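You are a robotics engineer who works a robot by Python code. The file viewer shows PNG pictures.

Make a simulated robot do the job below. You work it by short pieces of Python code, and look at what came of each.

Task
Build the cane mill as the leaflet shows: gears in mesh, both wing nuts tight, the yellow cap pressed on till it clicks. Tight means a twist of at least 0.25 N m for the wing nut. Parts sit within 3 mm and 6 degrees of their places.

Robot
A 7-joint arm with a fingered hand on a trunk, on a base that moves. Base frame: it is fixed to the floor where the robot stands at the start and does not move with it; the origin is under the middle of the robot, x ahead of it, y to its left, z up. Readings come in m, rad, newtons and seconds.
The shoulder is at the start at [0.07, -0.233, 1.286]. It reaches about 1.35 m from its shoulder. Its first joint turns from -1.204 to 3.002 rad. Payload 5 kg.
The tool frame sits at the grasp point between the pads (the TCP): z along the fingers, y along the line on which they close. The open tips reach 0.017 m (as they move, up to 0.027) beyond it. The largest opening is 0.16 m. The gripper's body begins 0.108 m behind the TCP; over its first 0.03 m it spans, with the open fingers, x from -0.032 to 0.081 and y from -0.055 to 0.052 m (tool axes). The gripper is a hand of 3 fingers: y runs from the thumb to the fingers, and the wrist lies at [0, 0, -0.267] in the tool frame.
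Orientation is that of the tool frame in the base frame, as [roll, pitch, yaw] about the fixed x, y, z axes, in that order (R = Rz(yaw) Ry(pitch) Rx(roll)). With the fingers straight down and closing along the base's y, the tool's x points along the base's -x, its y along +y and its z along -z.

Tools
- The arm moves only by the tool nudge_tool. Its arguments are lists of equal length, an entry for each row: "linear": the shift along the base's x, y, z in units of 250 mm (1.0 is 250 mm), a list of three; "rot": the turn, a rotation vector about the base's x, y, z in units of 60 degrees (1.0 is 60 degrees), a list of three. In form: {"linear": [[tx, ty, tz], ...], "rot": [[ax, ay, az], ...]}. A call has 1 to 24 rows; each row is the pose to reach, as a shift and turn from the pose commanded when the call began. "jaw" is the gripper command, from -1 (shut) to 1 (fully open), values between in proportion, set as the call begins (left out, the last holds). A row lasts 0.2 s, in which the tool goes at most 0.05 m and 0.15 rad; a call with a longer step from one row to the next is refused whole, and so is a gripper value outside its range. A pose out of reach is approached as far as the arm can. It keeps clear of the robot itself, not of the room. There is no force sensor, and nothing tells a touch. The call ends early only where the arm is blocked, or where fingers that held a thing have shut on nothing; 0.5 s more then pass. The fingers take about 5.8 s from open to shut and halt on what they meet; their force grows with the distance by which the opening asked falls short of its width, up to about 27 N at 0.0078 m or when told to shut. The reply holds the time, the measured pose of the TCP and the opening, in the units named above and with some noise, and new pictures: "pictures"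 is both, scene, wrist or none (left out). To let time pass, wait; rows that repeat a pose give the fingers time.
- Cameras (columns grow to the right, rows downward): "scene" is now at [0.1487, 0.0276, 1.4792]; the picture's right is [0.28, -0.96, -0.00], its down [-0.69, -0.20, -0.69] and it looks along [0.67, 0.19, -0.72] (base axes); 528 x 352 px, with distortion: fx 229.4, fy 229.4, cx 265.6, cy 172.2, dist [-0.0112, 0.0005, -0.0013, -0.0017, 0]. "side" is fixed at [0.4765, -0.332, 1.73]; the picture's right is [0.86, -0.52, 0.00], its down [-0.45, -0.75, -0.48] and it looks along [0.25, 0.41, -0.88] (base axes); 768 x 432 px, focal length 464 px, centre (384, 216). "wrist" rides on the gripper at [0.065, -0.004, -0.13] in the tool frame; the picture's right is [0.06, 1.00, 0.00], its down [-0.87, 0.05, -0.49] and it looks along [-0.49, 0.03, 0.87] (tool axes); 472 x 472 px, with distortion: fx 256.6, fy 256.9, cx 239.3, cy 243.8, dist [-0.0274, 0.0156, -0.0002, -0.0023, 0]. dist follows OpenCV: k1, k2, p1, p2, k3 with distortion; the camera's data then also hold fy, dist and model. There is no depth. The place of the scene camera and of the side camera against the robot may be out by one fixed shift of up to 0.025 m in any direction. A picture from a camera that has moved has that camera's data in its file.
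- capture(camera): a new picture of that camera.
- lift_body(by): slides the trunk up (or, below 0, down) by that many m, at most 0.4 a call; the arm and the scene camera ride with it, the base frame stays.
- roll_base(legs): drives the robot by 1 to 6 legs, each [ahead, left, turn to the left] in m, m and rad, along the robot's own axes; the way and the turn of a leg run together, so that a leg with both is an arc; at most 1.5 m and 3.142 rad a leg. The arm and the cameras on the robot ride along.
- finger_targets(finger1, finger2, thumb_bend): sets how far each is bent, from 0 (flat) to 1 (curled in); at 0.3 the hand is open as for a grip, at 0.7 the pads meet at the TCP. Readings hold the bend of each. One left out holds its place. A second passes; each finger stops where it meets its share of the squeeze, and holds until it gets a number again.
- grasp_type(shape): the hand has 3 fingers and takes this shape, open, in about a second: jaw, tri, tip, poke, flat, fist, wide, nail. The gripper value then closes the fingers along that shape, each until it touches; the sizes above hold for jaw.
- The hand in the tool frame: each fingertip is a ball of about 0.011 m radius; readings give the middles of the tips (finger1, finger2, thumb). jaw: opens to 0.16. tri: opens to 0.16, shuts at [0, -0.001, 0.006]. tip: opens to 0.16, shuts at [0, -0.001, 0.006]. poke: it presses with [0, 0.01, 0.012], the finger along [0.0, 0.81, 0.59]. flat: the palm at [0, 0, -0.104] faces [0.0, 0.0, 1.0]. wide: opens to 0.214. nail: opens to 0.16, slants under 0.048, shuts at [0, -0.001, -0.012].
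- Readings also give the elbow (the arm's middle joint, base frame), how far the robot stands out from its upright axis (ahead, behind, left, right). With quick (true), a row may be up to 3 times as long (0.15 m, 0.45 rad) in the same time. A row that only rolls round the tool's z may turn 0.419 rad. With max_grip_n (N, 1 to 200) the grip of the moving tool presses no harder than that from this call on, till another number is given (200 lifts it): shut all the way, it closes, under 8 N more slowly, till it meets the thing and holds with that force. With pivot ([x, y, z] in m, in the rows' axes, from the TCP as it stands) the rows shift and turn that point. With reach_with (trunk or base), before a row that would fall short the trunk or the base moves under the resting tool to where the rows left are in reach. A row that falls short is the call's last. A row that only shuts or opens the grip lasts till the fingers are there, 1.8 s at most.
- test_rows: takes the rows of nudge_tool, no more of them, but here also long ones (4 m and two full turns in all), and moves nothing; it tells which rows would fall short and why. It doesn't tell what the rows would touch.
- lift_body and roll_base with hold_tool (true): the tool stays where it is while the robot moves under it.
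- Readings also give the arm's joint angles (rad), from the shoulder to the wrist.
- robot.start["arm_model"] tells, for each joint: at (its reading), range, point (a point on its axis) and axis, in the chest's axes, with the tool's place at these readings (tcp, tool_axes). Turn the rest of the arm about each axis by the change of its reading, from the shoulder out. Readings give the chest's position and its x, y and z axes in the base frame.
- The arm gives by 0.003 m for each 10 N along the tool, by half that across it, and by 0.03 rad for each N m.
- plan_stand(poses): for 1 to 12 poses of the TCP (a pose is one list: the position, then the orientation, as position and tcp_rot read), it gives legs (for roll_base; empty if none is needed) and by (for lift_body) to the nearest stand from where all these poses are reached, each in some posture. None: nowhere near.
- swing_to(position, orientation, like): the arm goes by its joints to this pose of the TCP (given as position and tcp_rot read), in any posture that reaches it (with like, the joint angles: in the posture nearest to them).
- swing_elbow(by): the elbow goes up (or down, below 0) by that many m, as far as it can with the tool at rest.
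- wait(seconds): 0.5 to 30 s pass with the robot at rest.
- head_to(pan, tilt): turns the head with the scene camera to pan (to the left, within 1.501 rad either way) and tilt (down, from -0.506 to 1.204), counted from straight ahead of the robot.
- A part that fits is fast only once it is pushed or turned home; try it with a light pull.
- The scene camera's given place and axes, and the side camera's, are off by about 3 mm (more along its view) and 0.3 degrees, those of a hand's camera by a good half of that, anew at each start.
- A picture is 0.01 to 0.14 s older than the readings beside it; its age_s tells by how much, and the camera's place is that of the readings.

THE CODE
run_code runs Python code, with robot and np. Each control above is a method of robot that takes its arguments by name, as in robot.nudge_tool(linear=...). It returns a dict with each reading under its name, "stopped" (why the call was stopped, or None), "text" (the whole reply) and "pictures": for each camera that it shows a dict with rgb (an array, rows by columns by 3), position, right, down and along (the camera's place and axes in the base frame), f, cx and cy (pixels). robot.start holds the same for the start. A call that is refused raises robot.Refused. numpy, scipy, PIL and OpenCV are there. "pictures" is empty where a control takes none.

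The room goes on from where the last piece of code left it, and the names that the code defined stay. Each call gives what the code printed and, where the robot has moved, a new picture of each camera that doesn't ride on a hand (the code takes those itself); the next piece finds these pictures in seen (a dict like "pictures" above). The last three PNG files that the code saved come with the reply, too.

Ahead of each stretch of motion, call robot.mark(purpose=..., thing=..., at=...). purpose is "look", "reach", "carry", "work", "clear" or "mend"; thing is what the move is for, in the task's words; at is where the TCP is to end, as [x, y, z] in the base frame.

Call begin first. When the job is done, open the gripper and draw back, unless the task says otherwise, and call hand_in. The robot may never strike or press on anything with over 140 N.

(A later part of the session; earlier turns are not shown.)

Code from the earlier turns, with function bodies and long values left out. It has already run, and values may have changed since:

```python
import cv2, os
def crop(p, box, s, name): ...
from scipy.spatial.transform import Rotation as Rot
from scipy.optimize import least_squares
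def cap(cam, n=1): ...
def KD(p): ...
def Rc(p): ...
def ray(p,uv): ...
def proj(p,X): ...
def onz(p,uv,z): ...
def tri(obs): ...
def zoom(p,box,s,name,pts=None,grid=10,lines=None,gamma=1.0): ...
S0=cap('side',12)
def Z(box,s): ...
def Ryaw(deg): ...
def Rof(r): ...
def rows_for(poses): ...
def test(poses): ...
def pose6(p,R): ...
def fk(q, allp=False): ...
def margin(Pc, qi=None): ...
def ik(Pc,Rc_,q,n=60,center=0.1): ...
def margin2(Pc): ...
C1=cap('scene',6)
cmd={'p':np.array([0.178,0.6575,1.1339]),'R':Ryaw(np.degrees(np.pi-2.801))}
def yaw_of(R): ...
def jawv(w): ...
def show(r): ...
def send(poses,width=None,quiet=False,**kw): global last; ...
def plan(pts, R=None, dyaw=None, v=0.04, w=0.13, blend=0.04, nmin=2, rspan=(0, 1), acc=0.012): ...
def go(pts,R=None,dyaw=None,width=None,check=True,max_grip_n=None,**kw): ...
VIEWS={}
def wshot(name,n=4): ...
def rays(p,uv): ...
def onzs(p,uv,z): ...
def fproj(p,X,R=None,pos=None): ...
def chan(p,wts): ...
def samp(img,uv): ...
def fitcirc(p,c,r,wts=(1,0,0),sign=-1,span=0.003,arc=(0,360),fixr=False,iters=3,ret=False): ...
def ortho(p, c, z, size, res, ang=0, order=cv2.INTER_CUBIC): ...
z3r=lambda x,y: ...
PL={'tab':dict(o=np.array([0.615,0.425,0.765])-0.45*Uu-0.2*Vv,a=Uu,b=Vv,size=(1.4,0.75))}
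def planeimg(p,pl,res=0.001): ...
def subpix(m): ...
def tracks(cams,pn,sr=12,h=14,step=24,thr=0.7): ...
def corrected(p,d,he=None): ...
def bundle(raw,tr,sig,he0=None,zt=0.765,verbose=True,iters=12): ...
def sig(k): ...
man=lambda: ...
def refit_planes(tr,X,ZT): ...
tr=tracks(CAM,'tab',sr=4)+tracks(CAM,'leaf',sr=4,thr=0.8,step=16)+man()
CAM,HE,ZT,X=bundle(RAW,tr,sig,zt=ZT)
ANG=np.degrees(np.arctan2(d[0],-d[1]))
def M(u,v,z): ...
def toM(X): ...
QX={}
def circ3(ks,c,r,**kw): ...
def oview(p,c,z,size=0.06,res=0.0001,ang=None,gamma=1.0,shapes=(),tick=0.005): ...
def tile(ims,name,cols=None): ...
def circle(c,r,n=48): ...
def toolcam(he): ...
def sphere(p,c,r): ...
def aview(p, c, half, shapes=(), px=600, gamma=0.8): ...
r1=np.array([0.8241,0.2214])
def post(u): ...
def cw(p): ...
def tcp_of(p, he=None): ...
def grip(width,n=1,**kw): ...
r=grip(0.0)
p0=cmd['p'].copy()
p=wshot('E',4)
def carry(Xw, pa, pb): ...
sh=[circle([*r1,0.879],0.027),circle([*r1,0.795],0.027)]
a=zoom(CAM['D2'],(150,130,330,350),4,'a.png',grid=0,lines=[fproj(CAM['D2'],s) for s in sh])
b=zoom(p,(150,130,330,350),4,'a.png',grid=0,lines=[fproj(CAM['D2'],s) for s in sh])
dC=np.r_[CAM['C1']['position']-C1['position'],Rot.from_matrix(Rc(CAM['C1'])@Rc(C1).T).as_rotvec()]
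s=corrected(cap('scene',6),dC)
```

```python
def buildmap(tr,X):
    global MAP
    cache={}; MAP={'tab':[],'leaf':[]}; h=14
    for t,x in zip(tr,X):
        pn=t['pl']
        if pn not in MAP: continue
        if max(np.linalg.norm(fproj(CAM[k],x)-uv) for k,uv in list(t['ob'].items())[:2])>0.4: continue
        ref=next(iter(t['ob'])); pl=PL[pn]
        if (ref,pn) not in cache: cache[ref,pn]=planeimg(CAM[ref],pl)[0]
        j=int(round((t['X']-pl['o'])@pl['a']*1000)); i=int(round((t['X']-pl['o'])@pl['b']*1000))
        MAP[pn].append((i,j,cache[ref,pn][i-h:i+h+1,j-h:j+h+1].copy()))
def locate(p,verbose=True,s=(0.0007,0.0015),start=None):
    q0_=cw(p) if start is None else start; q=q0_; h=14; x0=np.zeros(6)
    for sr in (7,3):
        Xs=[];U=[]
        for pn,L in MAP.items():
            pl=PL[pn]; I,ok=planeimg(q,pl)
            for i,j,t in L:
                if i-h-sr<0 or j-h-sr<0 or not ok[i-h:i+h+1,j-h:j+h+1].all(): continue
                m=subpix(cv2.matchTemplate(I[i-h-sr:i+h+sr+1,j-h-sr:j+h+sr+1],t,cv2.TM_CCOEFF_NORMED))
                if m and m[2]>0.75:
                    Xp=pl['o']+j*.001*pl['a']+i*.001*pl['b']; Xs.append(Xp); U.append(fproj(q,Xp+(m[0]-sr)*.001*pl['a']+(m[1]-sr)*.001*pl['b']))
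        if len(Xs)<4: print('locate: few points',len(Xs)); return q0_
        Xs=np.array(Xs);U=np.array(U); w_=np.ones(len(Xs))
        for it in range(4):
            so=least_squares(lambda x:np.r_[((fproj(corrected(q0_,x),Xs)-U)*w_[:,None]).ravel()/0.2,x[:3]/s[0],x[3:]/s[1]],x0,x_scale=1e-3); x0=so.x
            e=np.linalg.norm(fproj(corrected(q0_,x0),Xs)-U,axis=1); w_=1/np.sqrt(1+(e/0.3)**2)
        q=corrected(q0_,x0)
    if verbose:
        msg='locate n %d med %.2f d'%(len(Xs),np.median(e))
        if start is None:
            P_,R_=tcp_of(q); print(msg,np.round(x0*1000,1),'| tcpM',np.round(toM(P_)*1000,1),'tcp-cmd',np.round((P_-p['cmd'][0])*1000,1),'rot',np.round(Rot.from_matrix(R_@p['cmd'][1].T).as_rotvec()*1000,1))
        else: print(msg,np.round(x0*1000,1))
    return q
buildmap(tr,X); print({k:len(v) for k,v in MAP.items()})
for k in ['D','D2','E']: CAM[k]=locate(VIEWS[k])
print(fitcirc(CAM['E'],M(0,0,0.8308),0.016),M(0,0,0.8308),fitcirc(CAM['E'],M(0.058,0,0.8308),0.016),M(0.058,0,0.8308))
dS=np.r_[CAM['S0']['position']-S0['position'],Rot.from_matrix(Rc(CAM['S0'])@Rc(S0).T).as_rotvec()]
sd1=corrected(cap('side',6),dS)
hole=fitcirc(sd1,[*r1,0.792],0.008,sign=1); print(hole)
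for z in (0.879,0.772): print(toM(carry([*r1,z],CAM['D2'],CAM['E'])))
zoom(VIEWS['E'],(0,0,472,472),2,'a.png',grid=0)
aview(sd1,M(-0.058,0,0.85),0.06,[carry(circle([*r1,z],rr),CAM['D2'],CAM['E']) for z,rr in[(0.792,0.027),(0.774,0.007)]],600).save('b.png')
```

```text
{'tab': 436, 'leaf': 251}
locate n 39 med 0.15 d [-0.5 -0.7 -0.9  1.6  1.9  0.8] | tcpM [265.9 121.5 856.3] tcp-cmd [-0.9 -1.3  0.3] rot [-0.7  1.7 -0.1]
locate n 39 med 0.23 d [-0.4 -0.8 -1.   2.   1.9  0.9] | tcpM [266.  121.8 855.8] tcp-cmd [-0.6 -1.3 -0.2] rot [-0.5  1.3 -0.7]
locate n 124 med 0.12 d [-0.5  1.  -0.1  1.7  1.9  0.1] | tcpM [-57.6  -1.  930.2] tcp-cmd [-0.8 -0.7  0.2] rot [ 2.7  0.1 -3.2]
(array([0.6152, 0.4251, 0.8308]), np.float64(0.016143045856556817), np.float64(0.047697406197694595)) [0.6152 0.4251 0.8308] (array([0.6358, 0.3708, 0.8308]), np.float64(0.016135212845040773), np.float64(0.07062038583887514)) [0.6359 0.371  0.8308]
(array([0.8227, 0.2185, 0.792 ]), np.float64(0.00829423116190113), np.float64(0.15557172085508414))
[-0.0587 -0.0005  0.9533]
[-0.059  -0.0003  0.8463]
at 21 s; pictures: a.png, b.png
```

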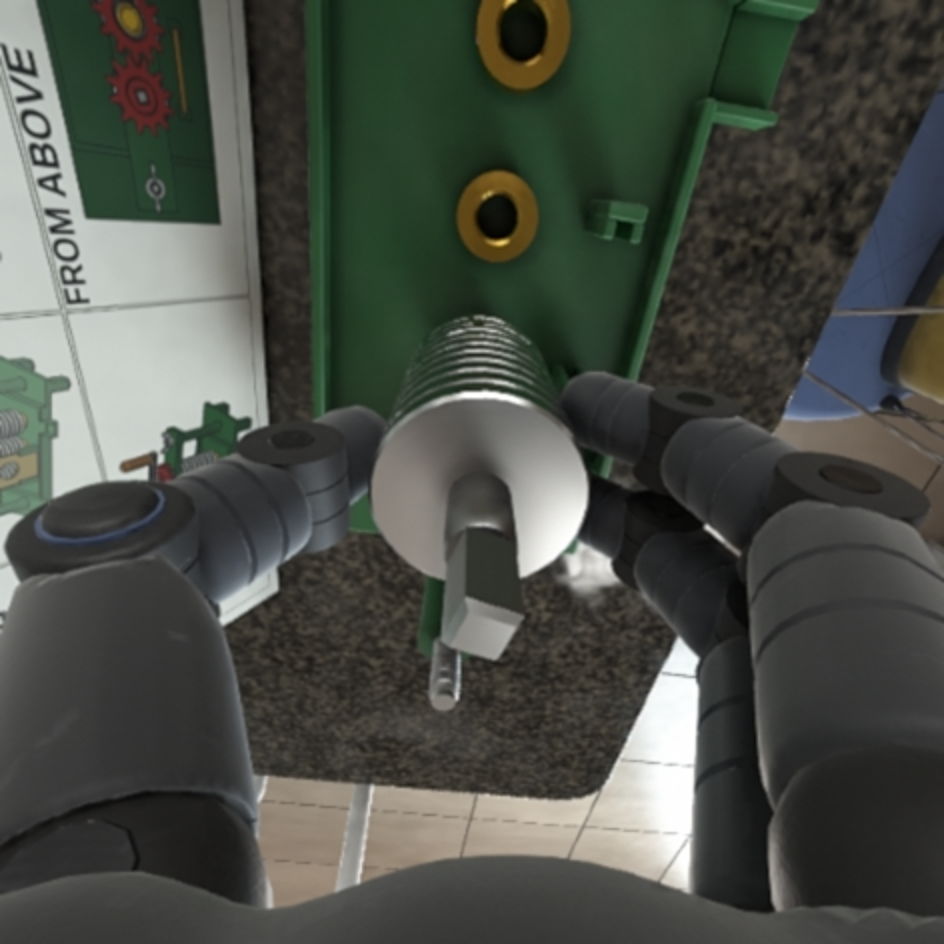

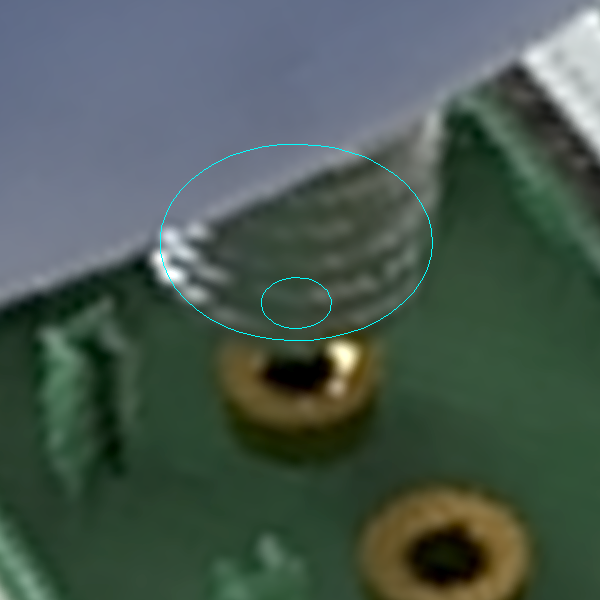

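```python
go([M(-0.0576,0.0008,0.92),M(-0.0576,0.0008,0.8985)],v=0.006,acc=0.003)
p=wshot('E2',3); CAM['E2']=locate(p)
def cmp(k1,k2,box=(150,130,330,350),s=3.5,name='a.png'):
    a=VIEWS[k1]['rgb'];b=VIEWS[k2]['rgb']; g=np.dstack([a.mean(2),b.mean(2),b.mean(2)]).astype(np.uint8)
    tile([zoom(x,box,s,name,grid=0,gamma=0.8) for x in (b,g)],name)
cmp('E','E2')
def sshot(n=4): return corrected(cap('side',n),dS)
def cshot(n=4):
    p=cap('scene',n); return locate(p,start=corrected(p,dC),s=(0.002,0.003),verbose=False)
sd1=sshot(); s=cshot()
sh=[circle(M(-0.058,0,z),0.027) for z in(0.8308,0.921)]
tile([aview(sd1,M(-0.058,0,0.86),0.07,sh,600),aview(s,M(-0.058,0,0.87),0.08,sh,600)],'b.png')
```

```text
t 23.9 stop None p [0.5938 0.4775 0.8995] err mm [-1.6 -1.7  1. ] yaw 115.3 rerr mrad [ 4.7 -0.6 -3.3] w 0.0456 q [ 1.86  0.22 -1.98  1.96 -1.14  0.13  0.03]
locate n 111 med 0.10 d [-0.6  0.3  0.3  1.9  0.3  1.6] | tcpM [-57.   -0.5 899.5] tcp-cmd [-1. -1.  1.] rot [ 3.1 -0.1 -2.9]
at 24 s; pictures: scene, side, a.png, b.png
```

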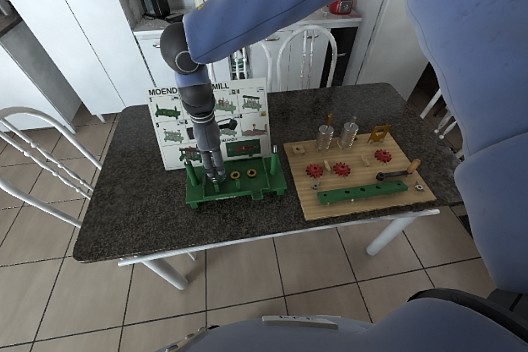

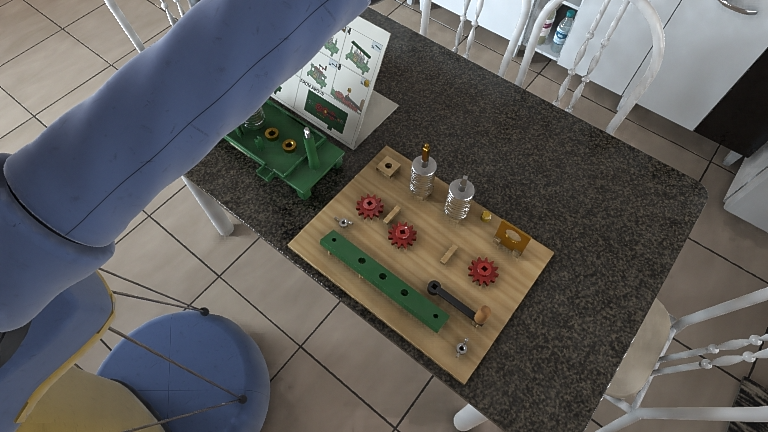

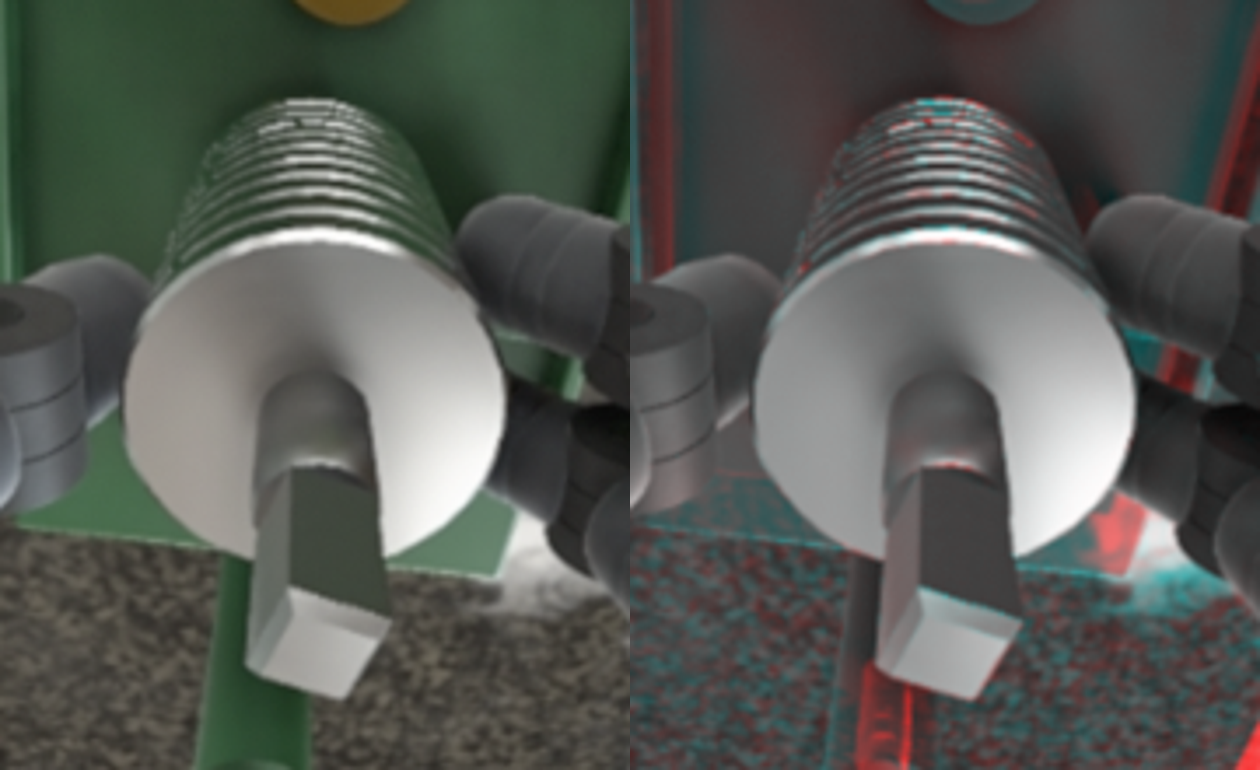

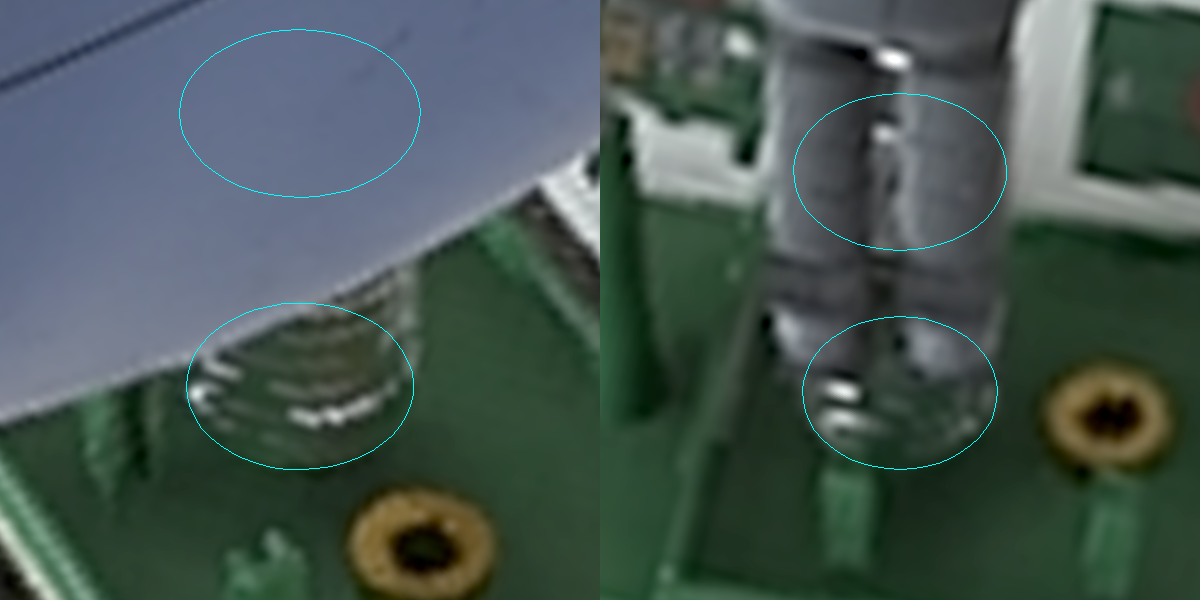

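```python
go([M(-0.0576,0.0008,0.896)],v=0.003)
p=wshot('E3',3); CAM['E3']=locate(p); print(last['fingertips'])
cmp('E2','E3')
```

```text
t 24.5 stop None p [0.5938 0.478  0.899 ] err mm [-1.6 -1.2  3. ] yaw 115.3 rerr mrad [ 3.9  1.2 -3.3] w 0.0456 q [ 1.86  0.22 -1.98  1.96 -1.14  0.13  0.03]
locate n 112 med 0.10 d [-0.6  0.2  0.3  2.   0.1  1.8] | tcpM [-57.3  -0.4 899.1] tcp-cmd [-1.  -0.6  3.1] rot [ 2.7  0.3 -2.9]
[[0.015, 0.0298, 0.0065], [-0.0148, 0.0299, 0.0057], [-0.0002, -0.0371, 0.0053]]
at 25 s; pictures: scene, side, a.png
```

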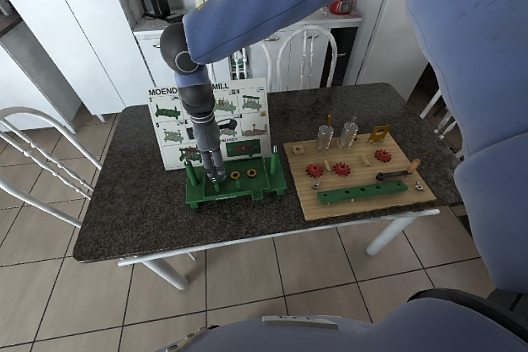

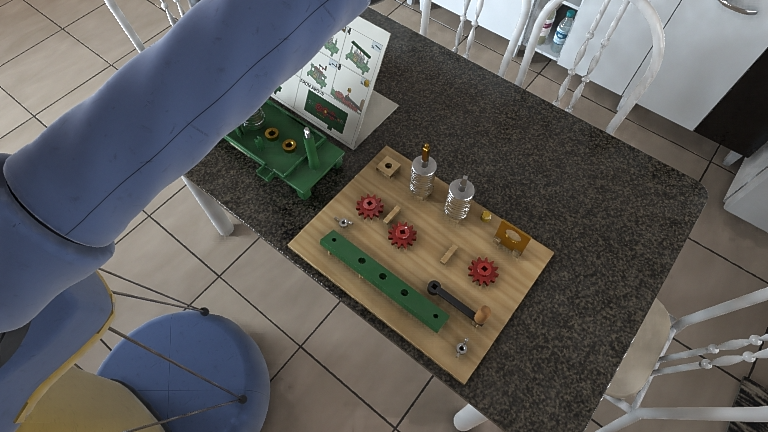

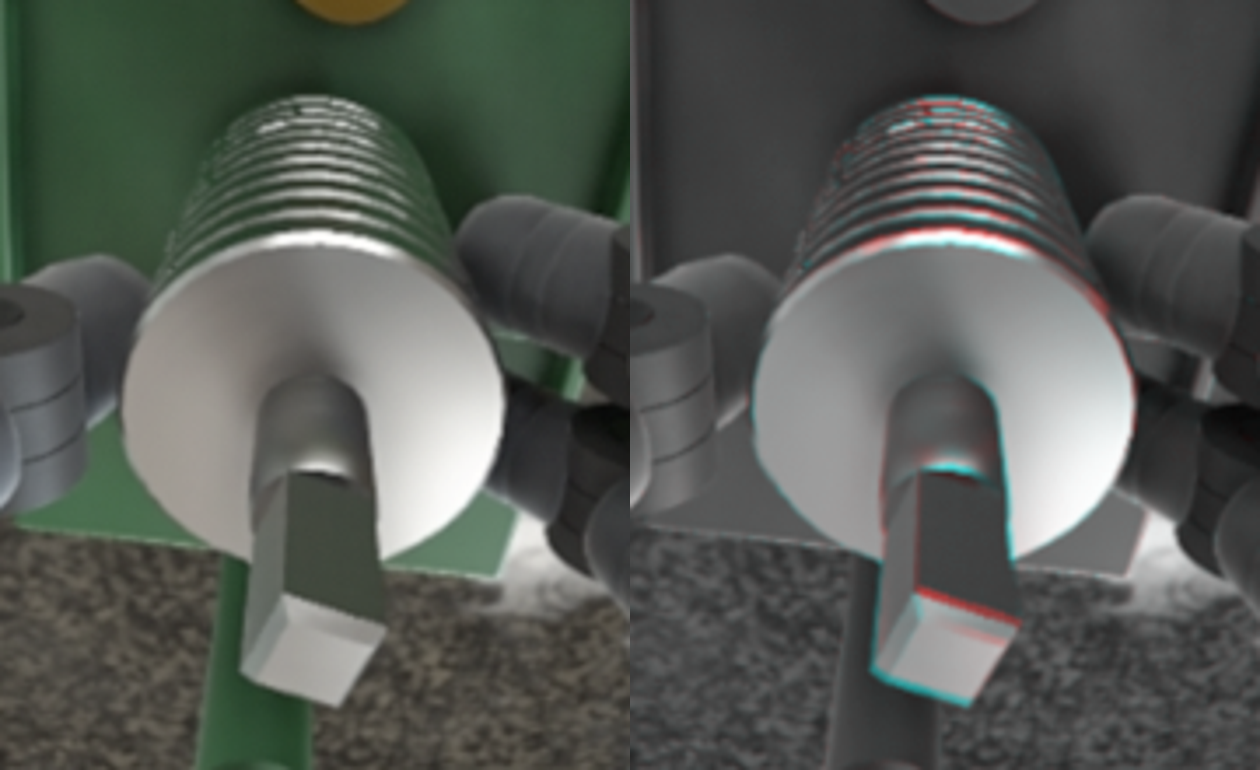

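```python
robot.mark(purpose='clear', thing='first side roller', at=M(-0.058,0,0.99).tolist())
send([(M(-0.0576,0.0008,0.8985),cmd['R'])]*4,width=0.075)
p=wshot('E4',3); CAM['E4']=locate(p)
r2=np.array([0.8585,0.1268])
robot.mark(purpose='reach', thing='drive roller', at=[0.8585,0.1268,0.862])
go([M(-0.0576,0.0008,0.995),np.r_[r2+[0.0006,0.001],0.995],np.r_[r2+[0.0006,0.001],0.862]],Ryaw(111),v=0.045,rspan=(0.15,0.8))
p=wshot('F',4); CAM['F']=locate(p)
cmp('E3','E4',name='c.png')
zoom(p,(0,0,472,472),2.5,'a.png',grid=0,lines=[fproj(CAM['F'],circle([*r2,0.878],0.027))])
tile([oview(CAM['F'],[*r2,0],0.94,0.04,0.00007),oview(CAM['E4'],M(-0.058,0,0),0.963,0.04,0.00007)],'b.png')
```

```text
t 25.8 stop None p [0.5946 0.4769 0.8984] err mm [-0.8 -2.3 -0.1] yaw 115.3 rerr mrad [ 4.7 -0.6 -3.3] w 0.0749 q [ 1.86  0.22 -1.98  1.96 -1.14  0.13  0.03]
locate n 111 med 0.09 d [0.  0.4 0.  1.3 1.  0.4] | tcpM [-56.6   0.  898.5] tcp-cmd [-0.4 -1.2  0. ] rot [ 3.3 -0.2 -3.1]
t 29.9 stop None p [0.8592 0.1258 0.8621] err mm [ 0.1 -2.   0.1] yaw 111.2 rerr mrad [-5.  -3.6  3.3] w 0.0748 q [ 1.87  0.8  -2.17  1.77 -1.17  0.12 -0.67]
locate n 27 med 0.14 d [-1.3 -0.5 -0.3  0.   1.1  1.1] | tcpM [366.5 121.5 862.3] tcp-cmd [ 0.4 -1.7  0.3] rot [-4.8 -3.5  4.1]
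at 30 s; pictures: scene, side, c.png, a.png, b.png
```

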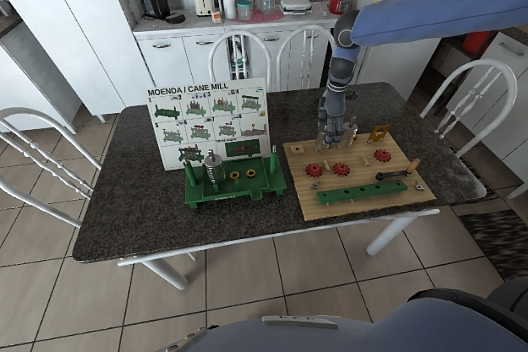

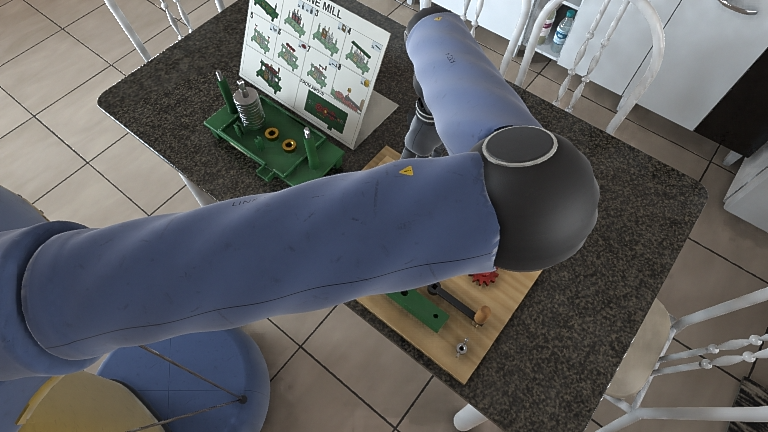

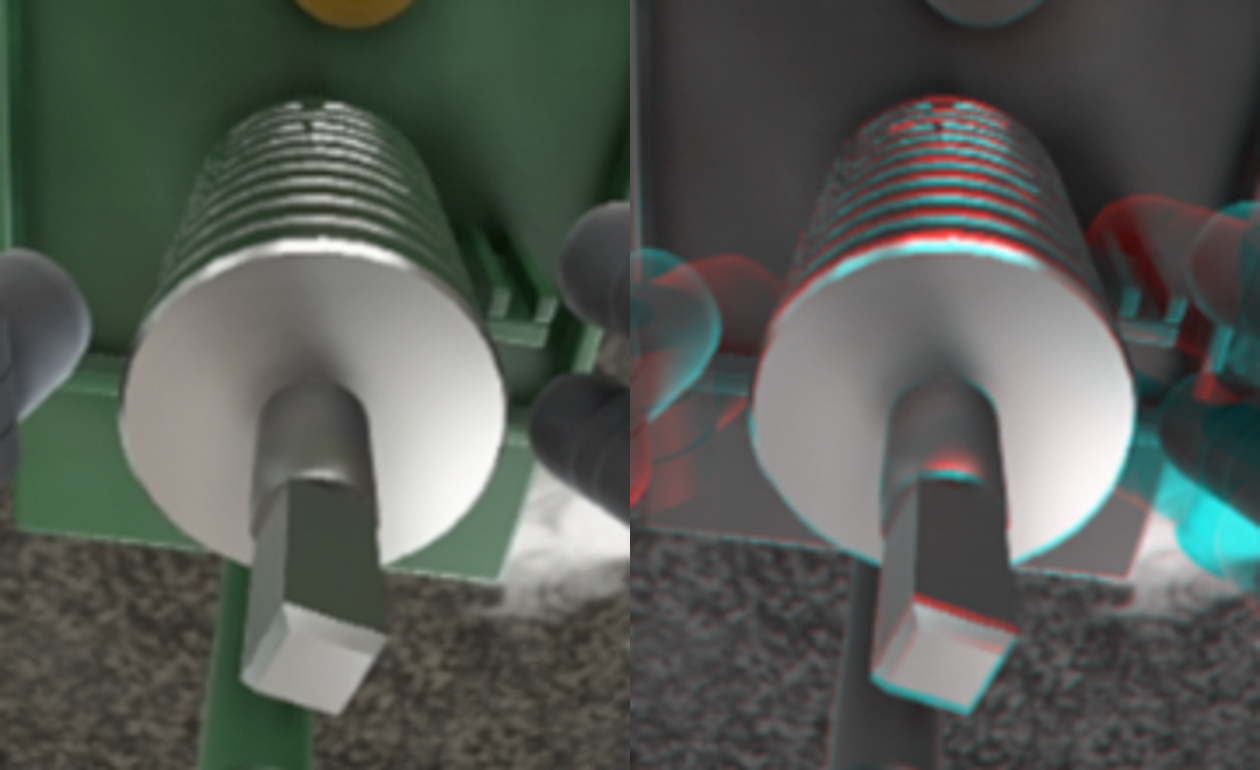

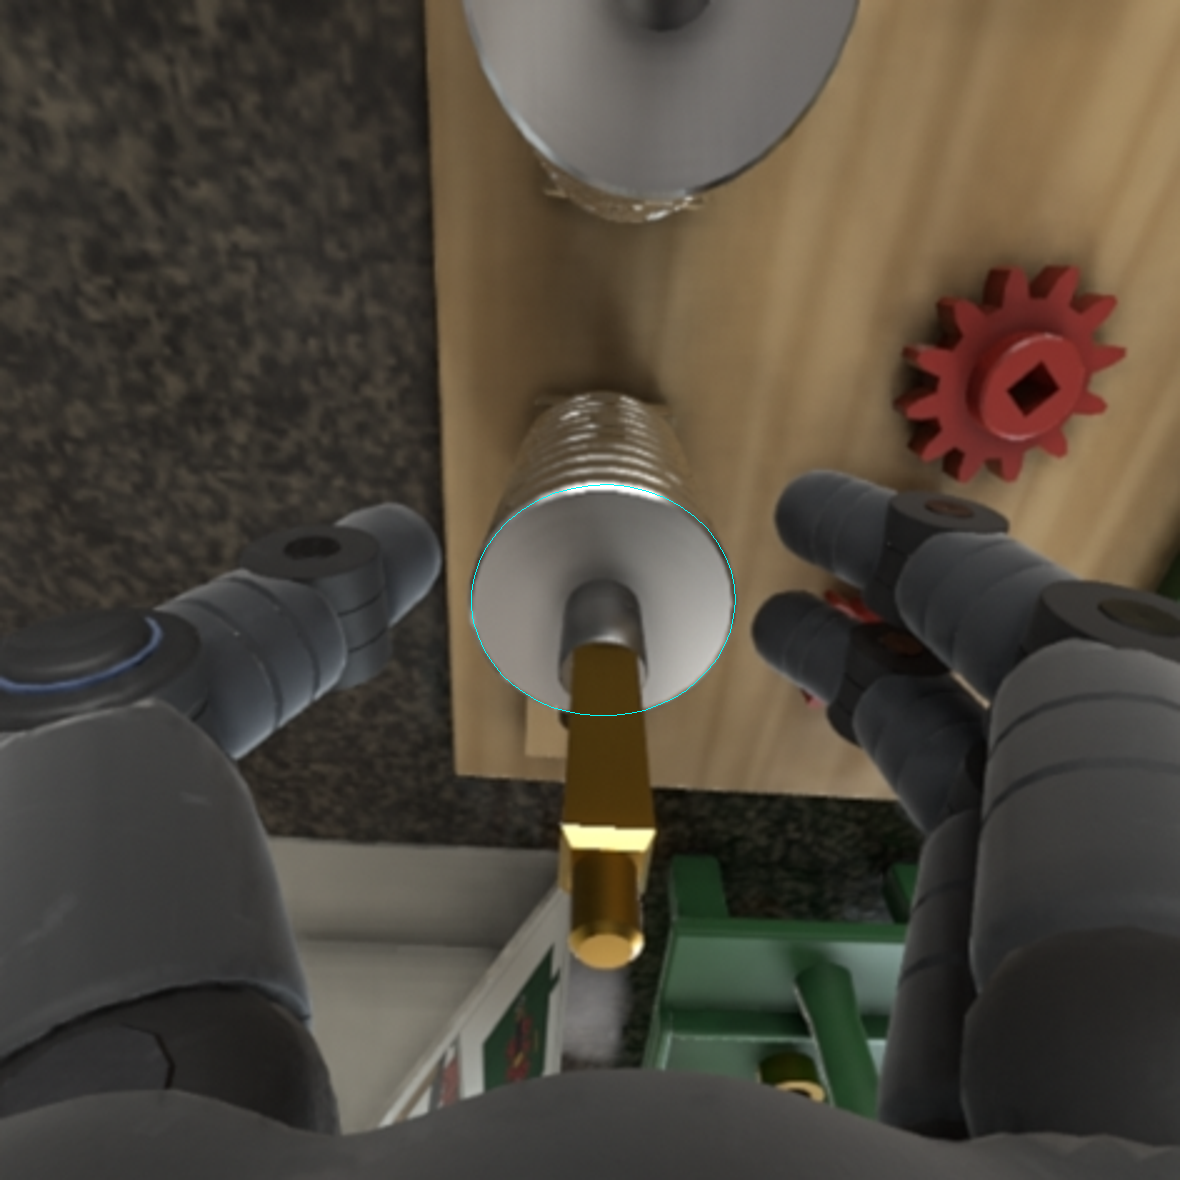

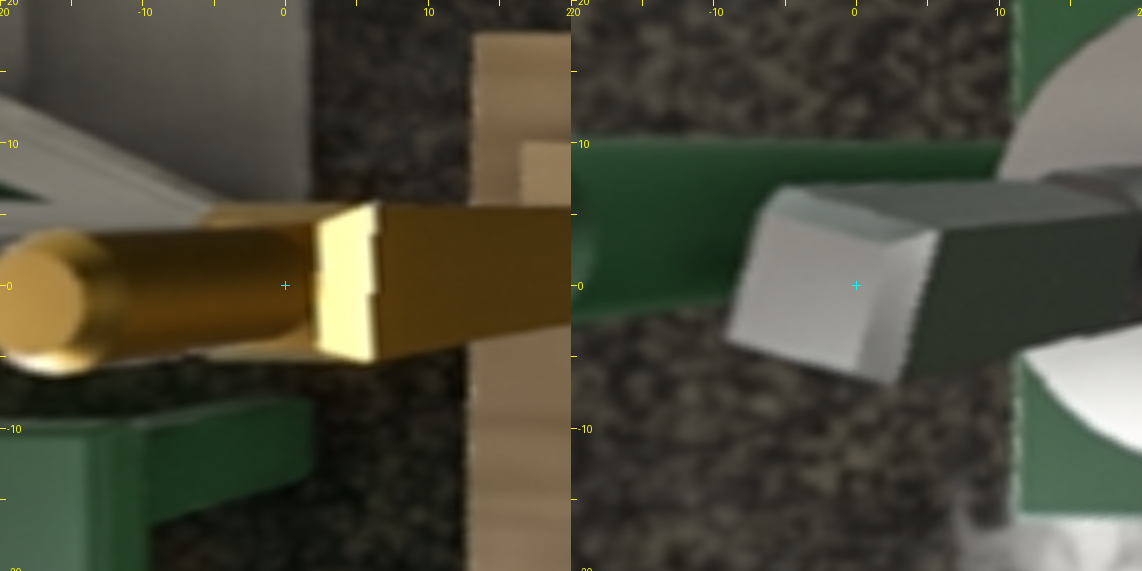

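```python
r=grip(0.0); print(r['fingertips'])
p=wshot('F2',3); CAM['F2']=locate(p)
robot.mark(purpose='carry', thing='drive roller', at=M(0,0,0.905).tolist())
p0=cmd['p'].copy()
go([np.r_[p0[:2],0.985],M(0.12,0.08,0.985),M(0.003,0.001,0.985),M(0.0005,0.001,0.935)],Ryaw(112.5),v=0.035,acc=0.007,rspan=(0.2,0.8))
p=wshot('G',3); CAM['G']=locate(p)
for z in (0.878,0.772): print(toM(carry([*r2,z],CAM['F'],CAM['G'])))
cmp('F','G',box=(150,130,330,400))
```

```text
t 32.4 stop None p [0.8592 0.1257 0.8616] err mm [ 0.1 -2.1 -0.4] yaw 111.2 rerr mrad [-3.5 -2.   3.3] w 0.0466 q [ 1.87  0.8  -2.17  1.77 -1.17  0.13 -0.67]
[[0.0149, 0.0295, 0.0061], [-0.0148, 0.0325, 0.0057], [-0.0002, -0.037, 0.0035]]
locate n 28 med 0.15 d [-0.9 -1.1 -0.5 -0.   0.4 -0.3] | tcpM [366.5 121.5 862.3] tcp-cmd [ 0.4 -1.7  0.3] rot [-6.2 -1.4  3.3]
t 37.8 stop None p [0.6157 0.4227 0.9349] err mm [-0.6 -2.3 -0.1] yaw 112.5 rerr mrad [0.7 0.9 0.1] w 0.0460 q [ 1.92  0.33 -1.98  2.03 -1.17  0.17  0.04]
locate n 128 med 0.12 d [-0.6  1.4 -0.6  1.2  1.8 -0.4] | tcpM [  2.1  -0.5 935.5] tcp-cmd [-0.9 -2.   0.5] rot [-0.4  0.5 -0.3]
[ 0.0012 -0.0012  0.9512]
[ 0.0006 -0.0014  0.8452]
at 38 s; pictures: scene, side, a.png
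```

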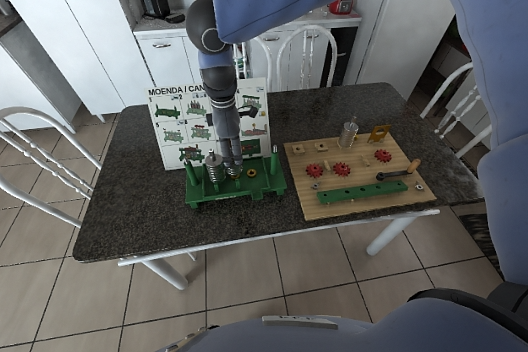

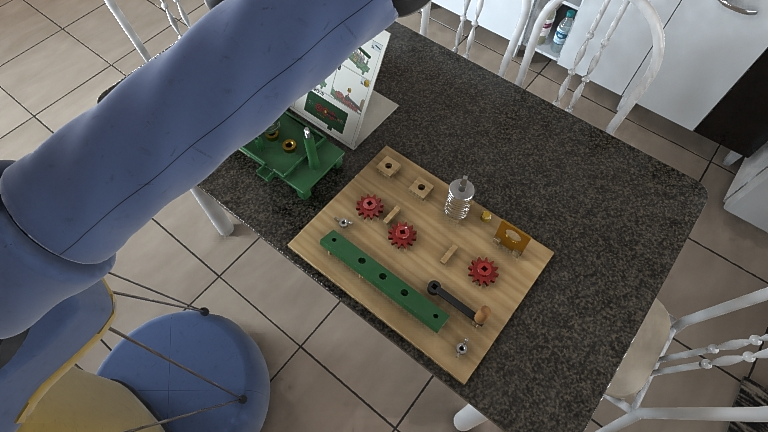

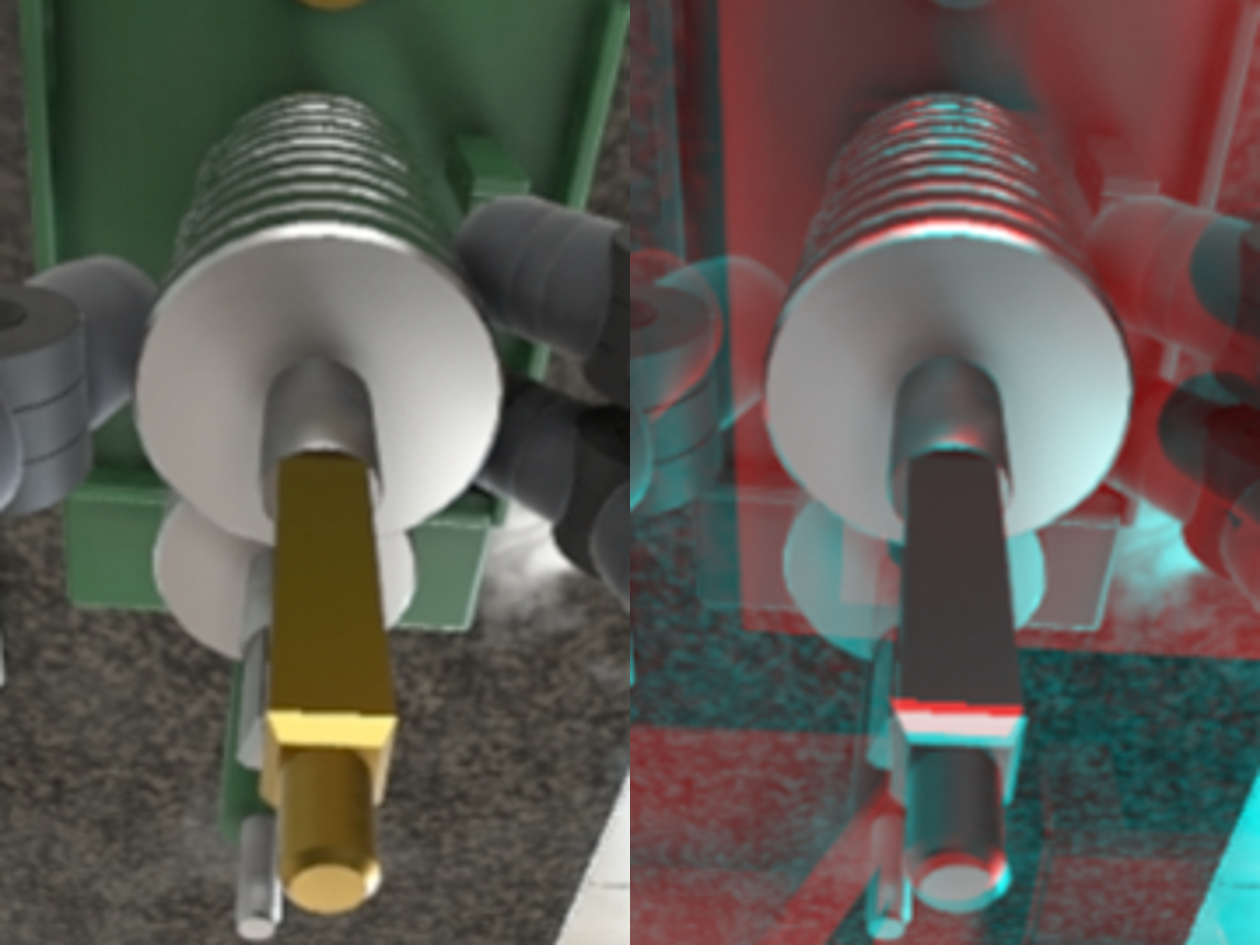

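```python
go([M(-0.0002,0.0022,0.927),M(-0.0002,0.0022,0.903)],v=0.006,acc=0.003)
p=wshot('G2',3); CAM['G2']=locate(p)
for z in (0.878,0.772): print(toM(carry([*r2,z],CAM['F'],CAM['G2'])))
cmp('G','G2',box=(150,130,330,400))
r3c=fitcirc(CAM['F'],[0.893,0.0333,0.878],0.027,wts=(-1,0,1),arc=(50,170),fixr=True); print(r3c,toM(r3c[0]))
r2c=fitcirc(CAM['D'],[*r2,0.878],0.027,wts=(-1,0,1),arc=(50,170),fixr=True); print(r2c,toM(r2c[0]))
tile([oview(CAM['S0'],QX['r3top'],0.922,0.04,0.0001),oview(CAM['S0'],QX['r1top'],0.922,0.04,0.0001),oview(CAM['S0'],QX['crank'],QX['crank'][2],0.04,0.0001,gamma=0.5)],'b.png')
```

```text
t 39.6 stop None p [0.6175 0.4243 0.9048] err mm [ 0.3 -1.8  1.8] yaw 112.5 rerr mrad [-1.5  1.1  0.1] w 0.0459 q [ 1.88  0.32 -2.    2.01 -1.15  0.13  0.03]
locate n 114 med 0.12 d [-0.4 -0.4  0.6  1.2  1.   0.2] | tcpM [  1.1   1.3 905.2] tcp-cmd [-0.4 -1.6  2.2] rot [-1.2  3.  -0.3]
[0.0003 0.0007 0.9209]
[-0.0003  0.0002  0.8149]
(array([0.8932, 0.034 , 0.878 ]), 0.027, np.float64(0.07516832000911168)) [0.4646 0.1202 0.878 ]
(array([0.8588, 0.1275, 0.878 ]), 0.027, np.float64(0.07642928140258985)) [0.365  0.1213 0.878 ]
at 40 s; pictures: scene, side, a.png, b.png
```

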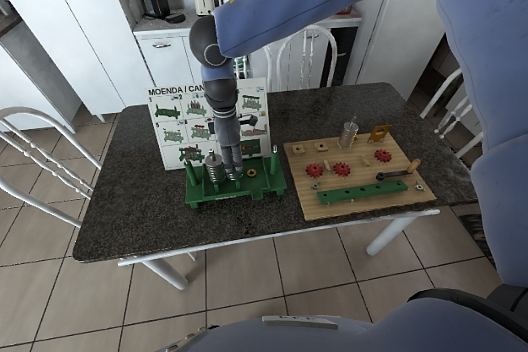

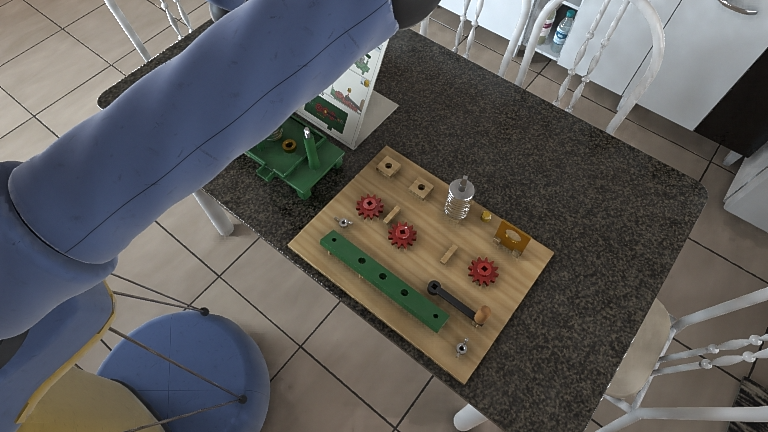

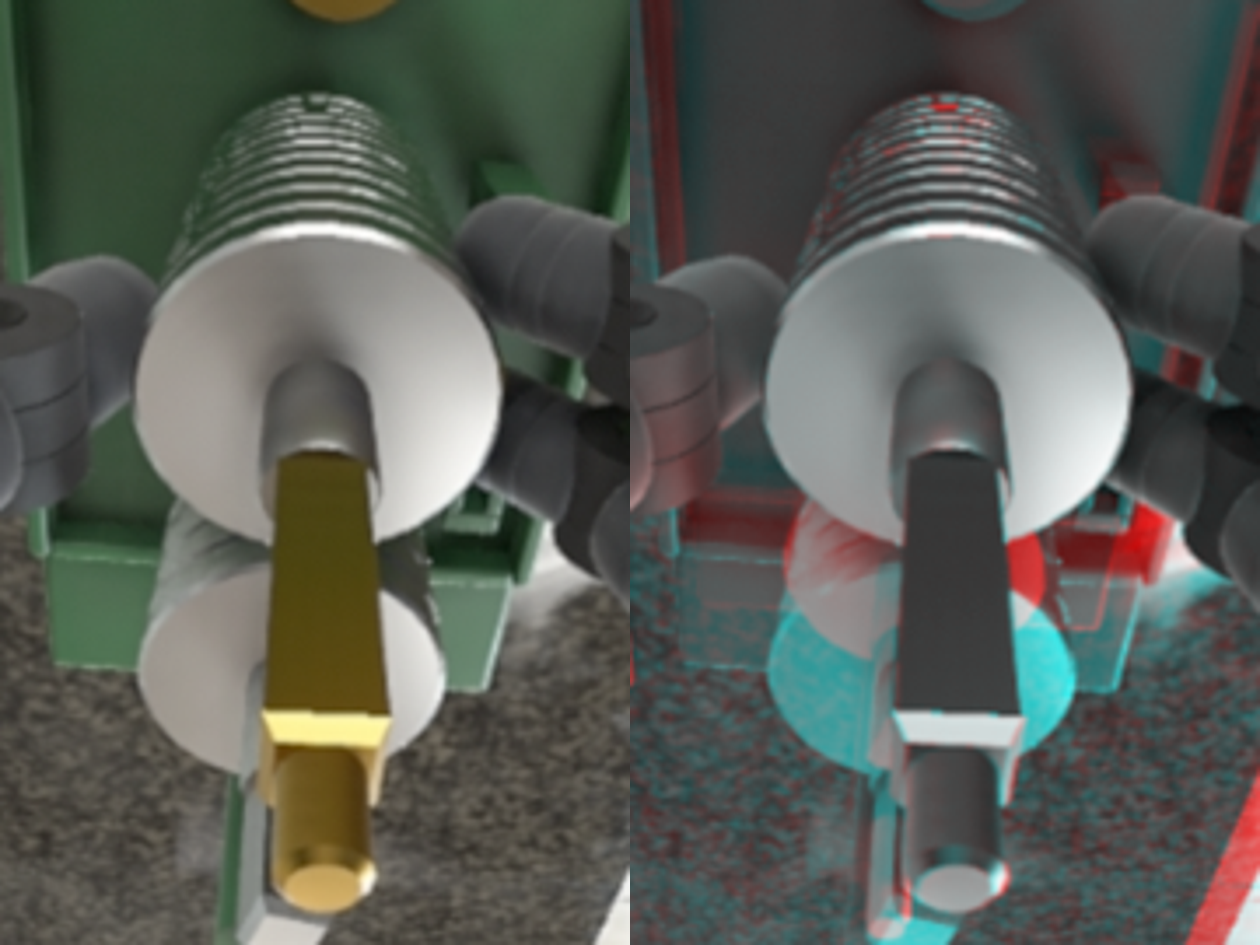

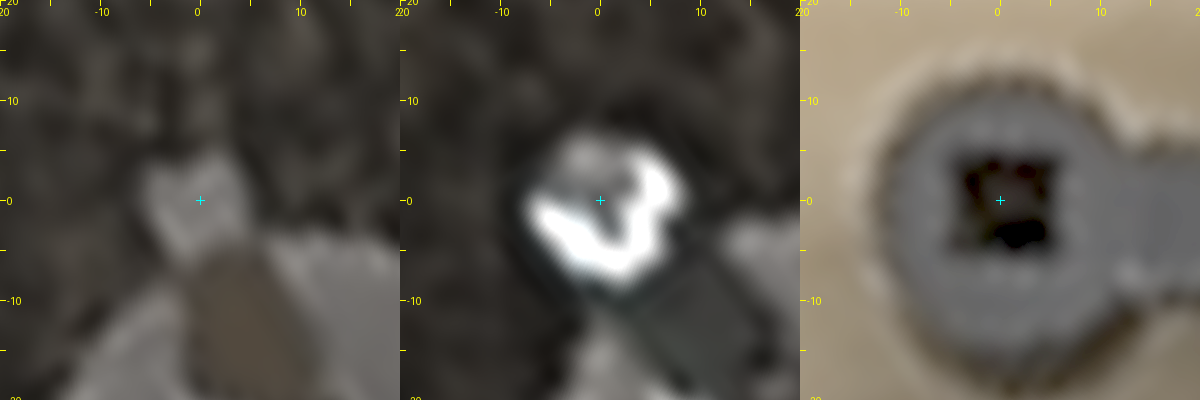

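```python
robot.mark(purpose='clear', thing='drive roller', at=M(0,0,0.995).tolist())
send([(M(-0.0002,0.0022,0.905),cmd['R'])]*3,width=0.075)
r3=np.array([0.8932,0.034])
robot.mark(purpose='reach', thing='second side roller', at=[0.8932,0.034,0.856])
go([M(-0.0002,0.0022,0.995),np.r_[r3+[0.0,0.0012],0.995],np.r_[r3+[0.0,0.0012],0.856]],Ryaw(112),v=0.045,rspan=(0.15,0.8))
p=wshot('H',4); CAM['H']=locate(p)
zoom(p,(0,0,472,472),2.5,'a.png',grid=0,lines=[fproj(CAM['H'],circle([*r3,0.878],0.027))])
def square(c,s,deg): 
    a=np.radians(deg+ANG+45+90*np.arange(5)); return np.array(c)+s/np.sqrt(2)*np.c_[np.cos(a),np.sin(a),0*a]
tile([oview(CAM['H'],[*r3,0],0.92,0.04,0.00007)],'b.png')
```

```text
t 40.7 stop None p [0.6169 0.4227 0.9051] err mm [-0.3 -3.4  0.1] yaw 112.4 rerr mrad [ 1.2 -0.2 -1.9] w 0.0740 q [ 1.88  0.32 -2.    2.01 -1.15  0.12  0.03]
t 45.0 stop None p [0.8926 0.0329 0.8568] err mm [-0.6 -2.3  0.8] yaw 112.0 rerr mrad [-2.2 -2.6 -0.2] w 0.0753 q [ 1.9   0.91 -2.21  1.7  -1.17  0.13 -0.86]
code13:11: RuntimeWarning: overflow encountered in cast
  uv=fproj(p,X).astype(np.float32); Xc=(X-p['position'])@Rc(p)
locate n 12 med 0.05 d [ 0.  -0.1 -0.4 -1.  -0.8  0.3] | tcpM [466.3 118.  857.6] tcp-cmd [-1.4 -3.6  1.6] rot [-2.8 -2.5 -0.2]
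at 45 s; pictures: scene, side, a.png, b.png
```

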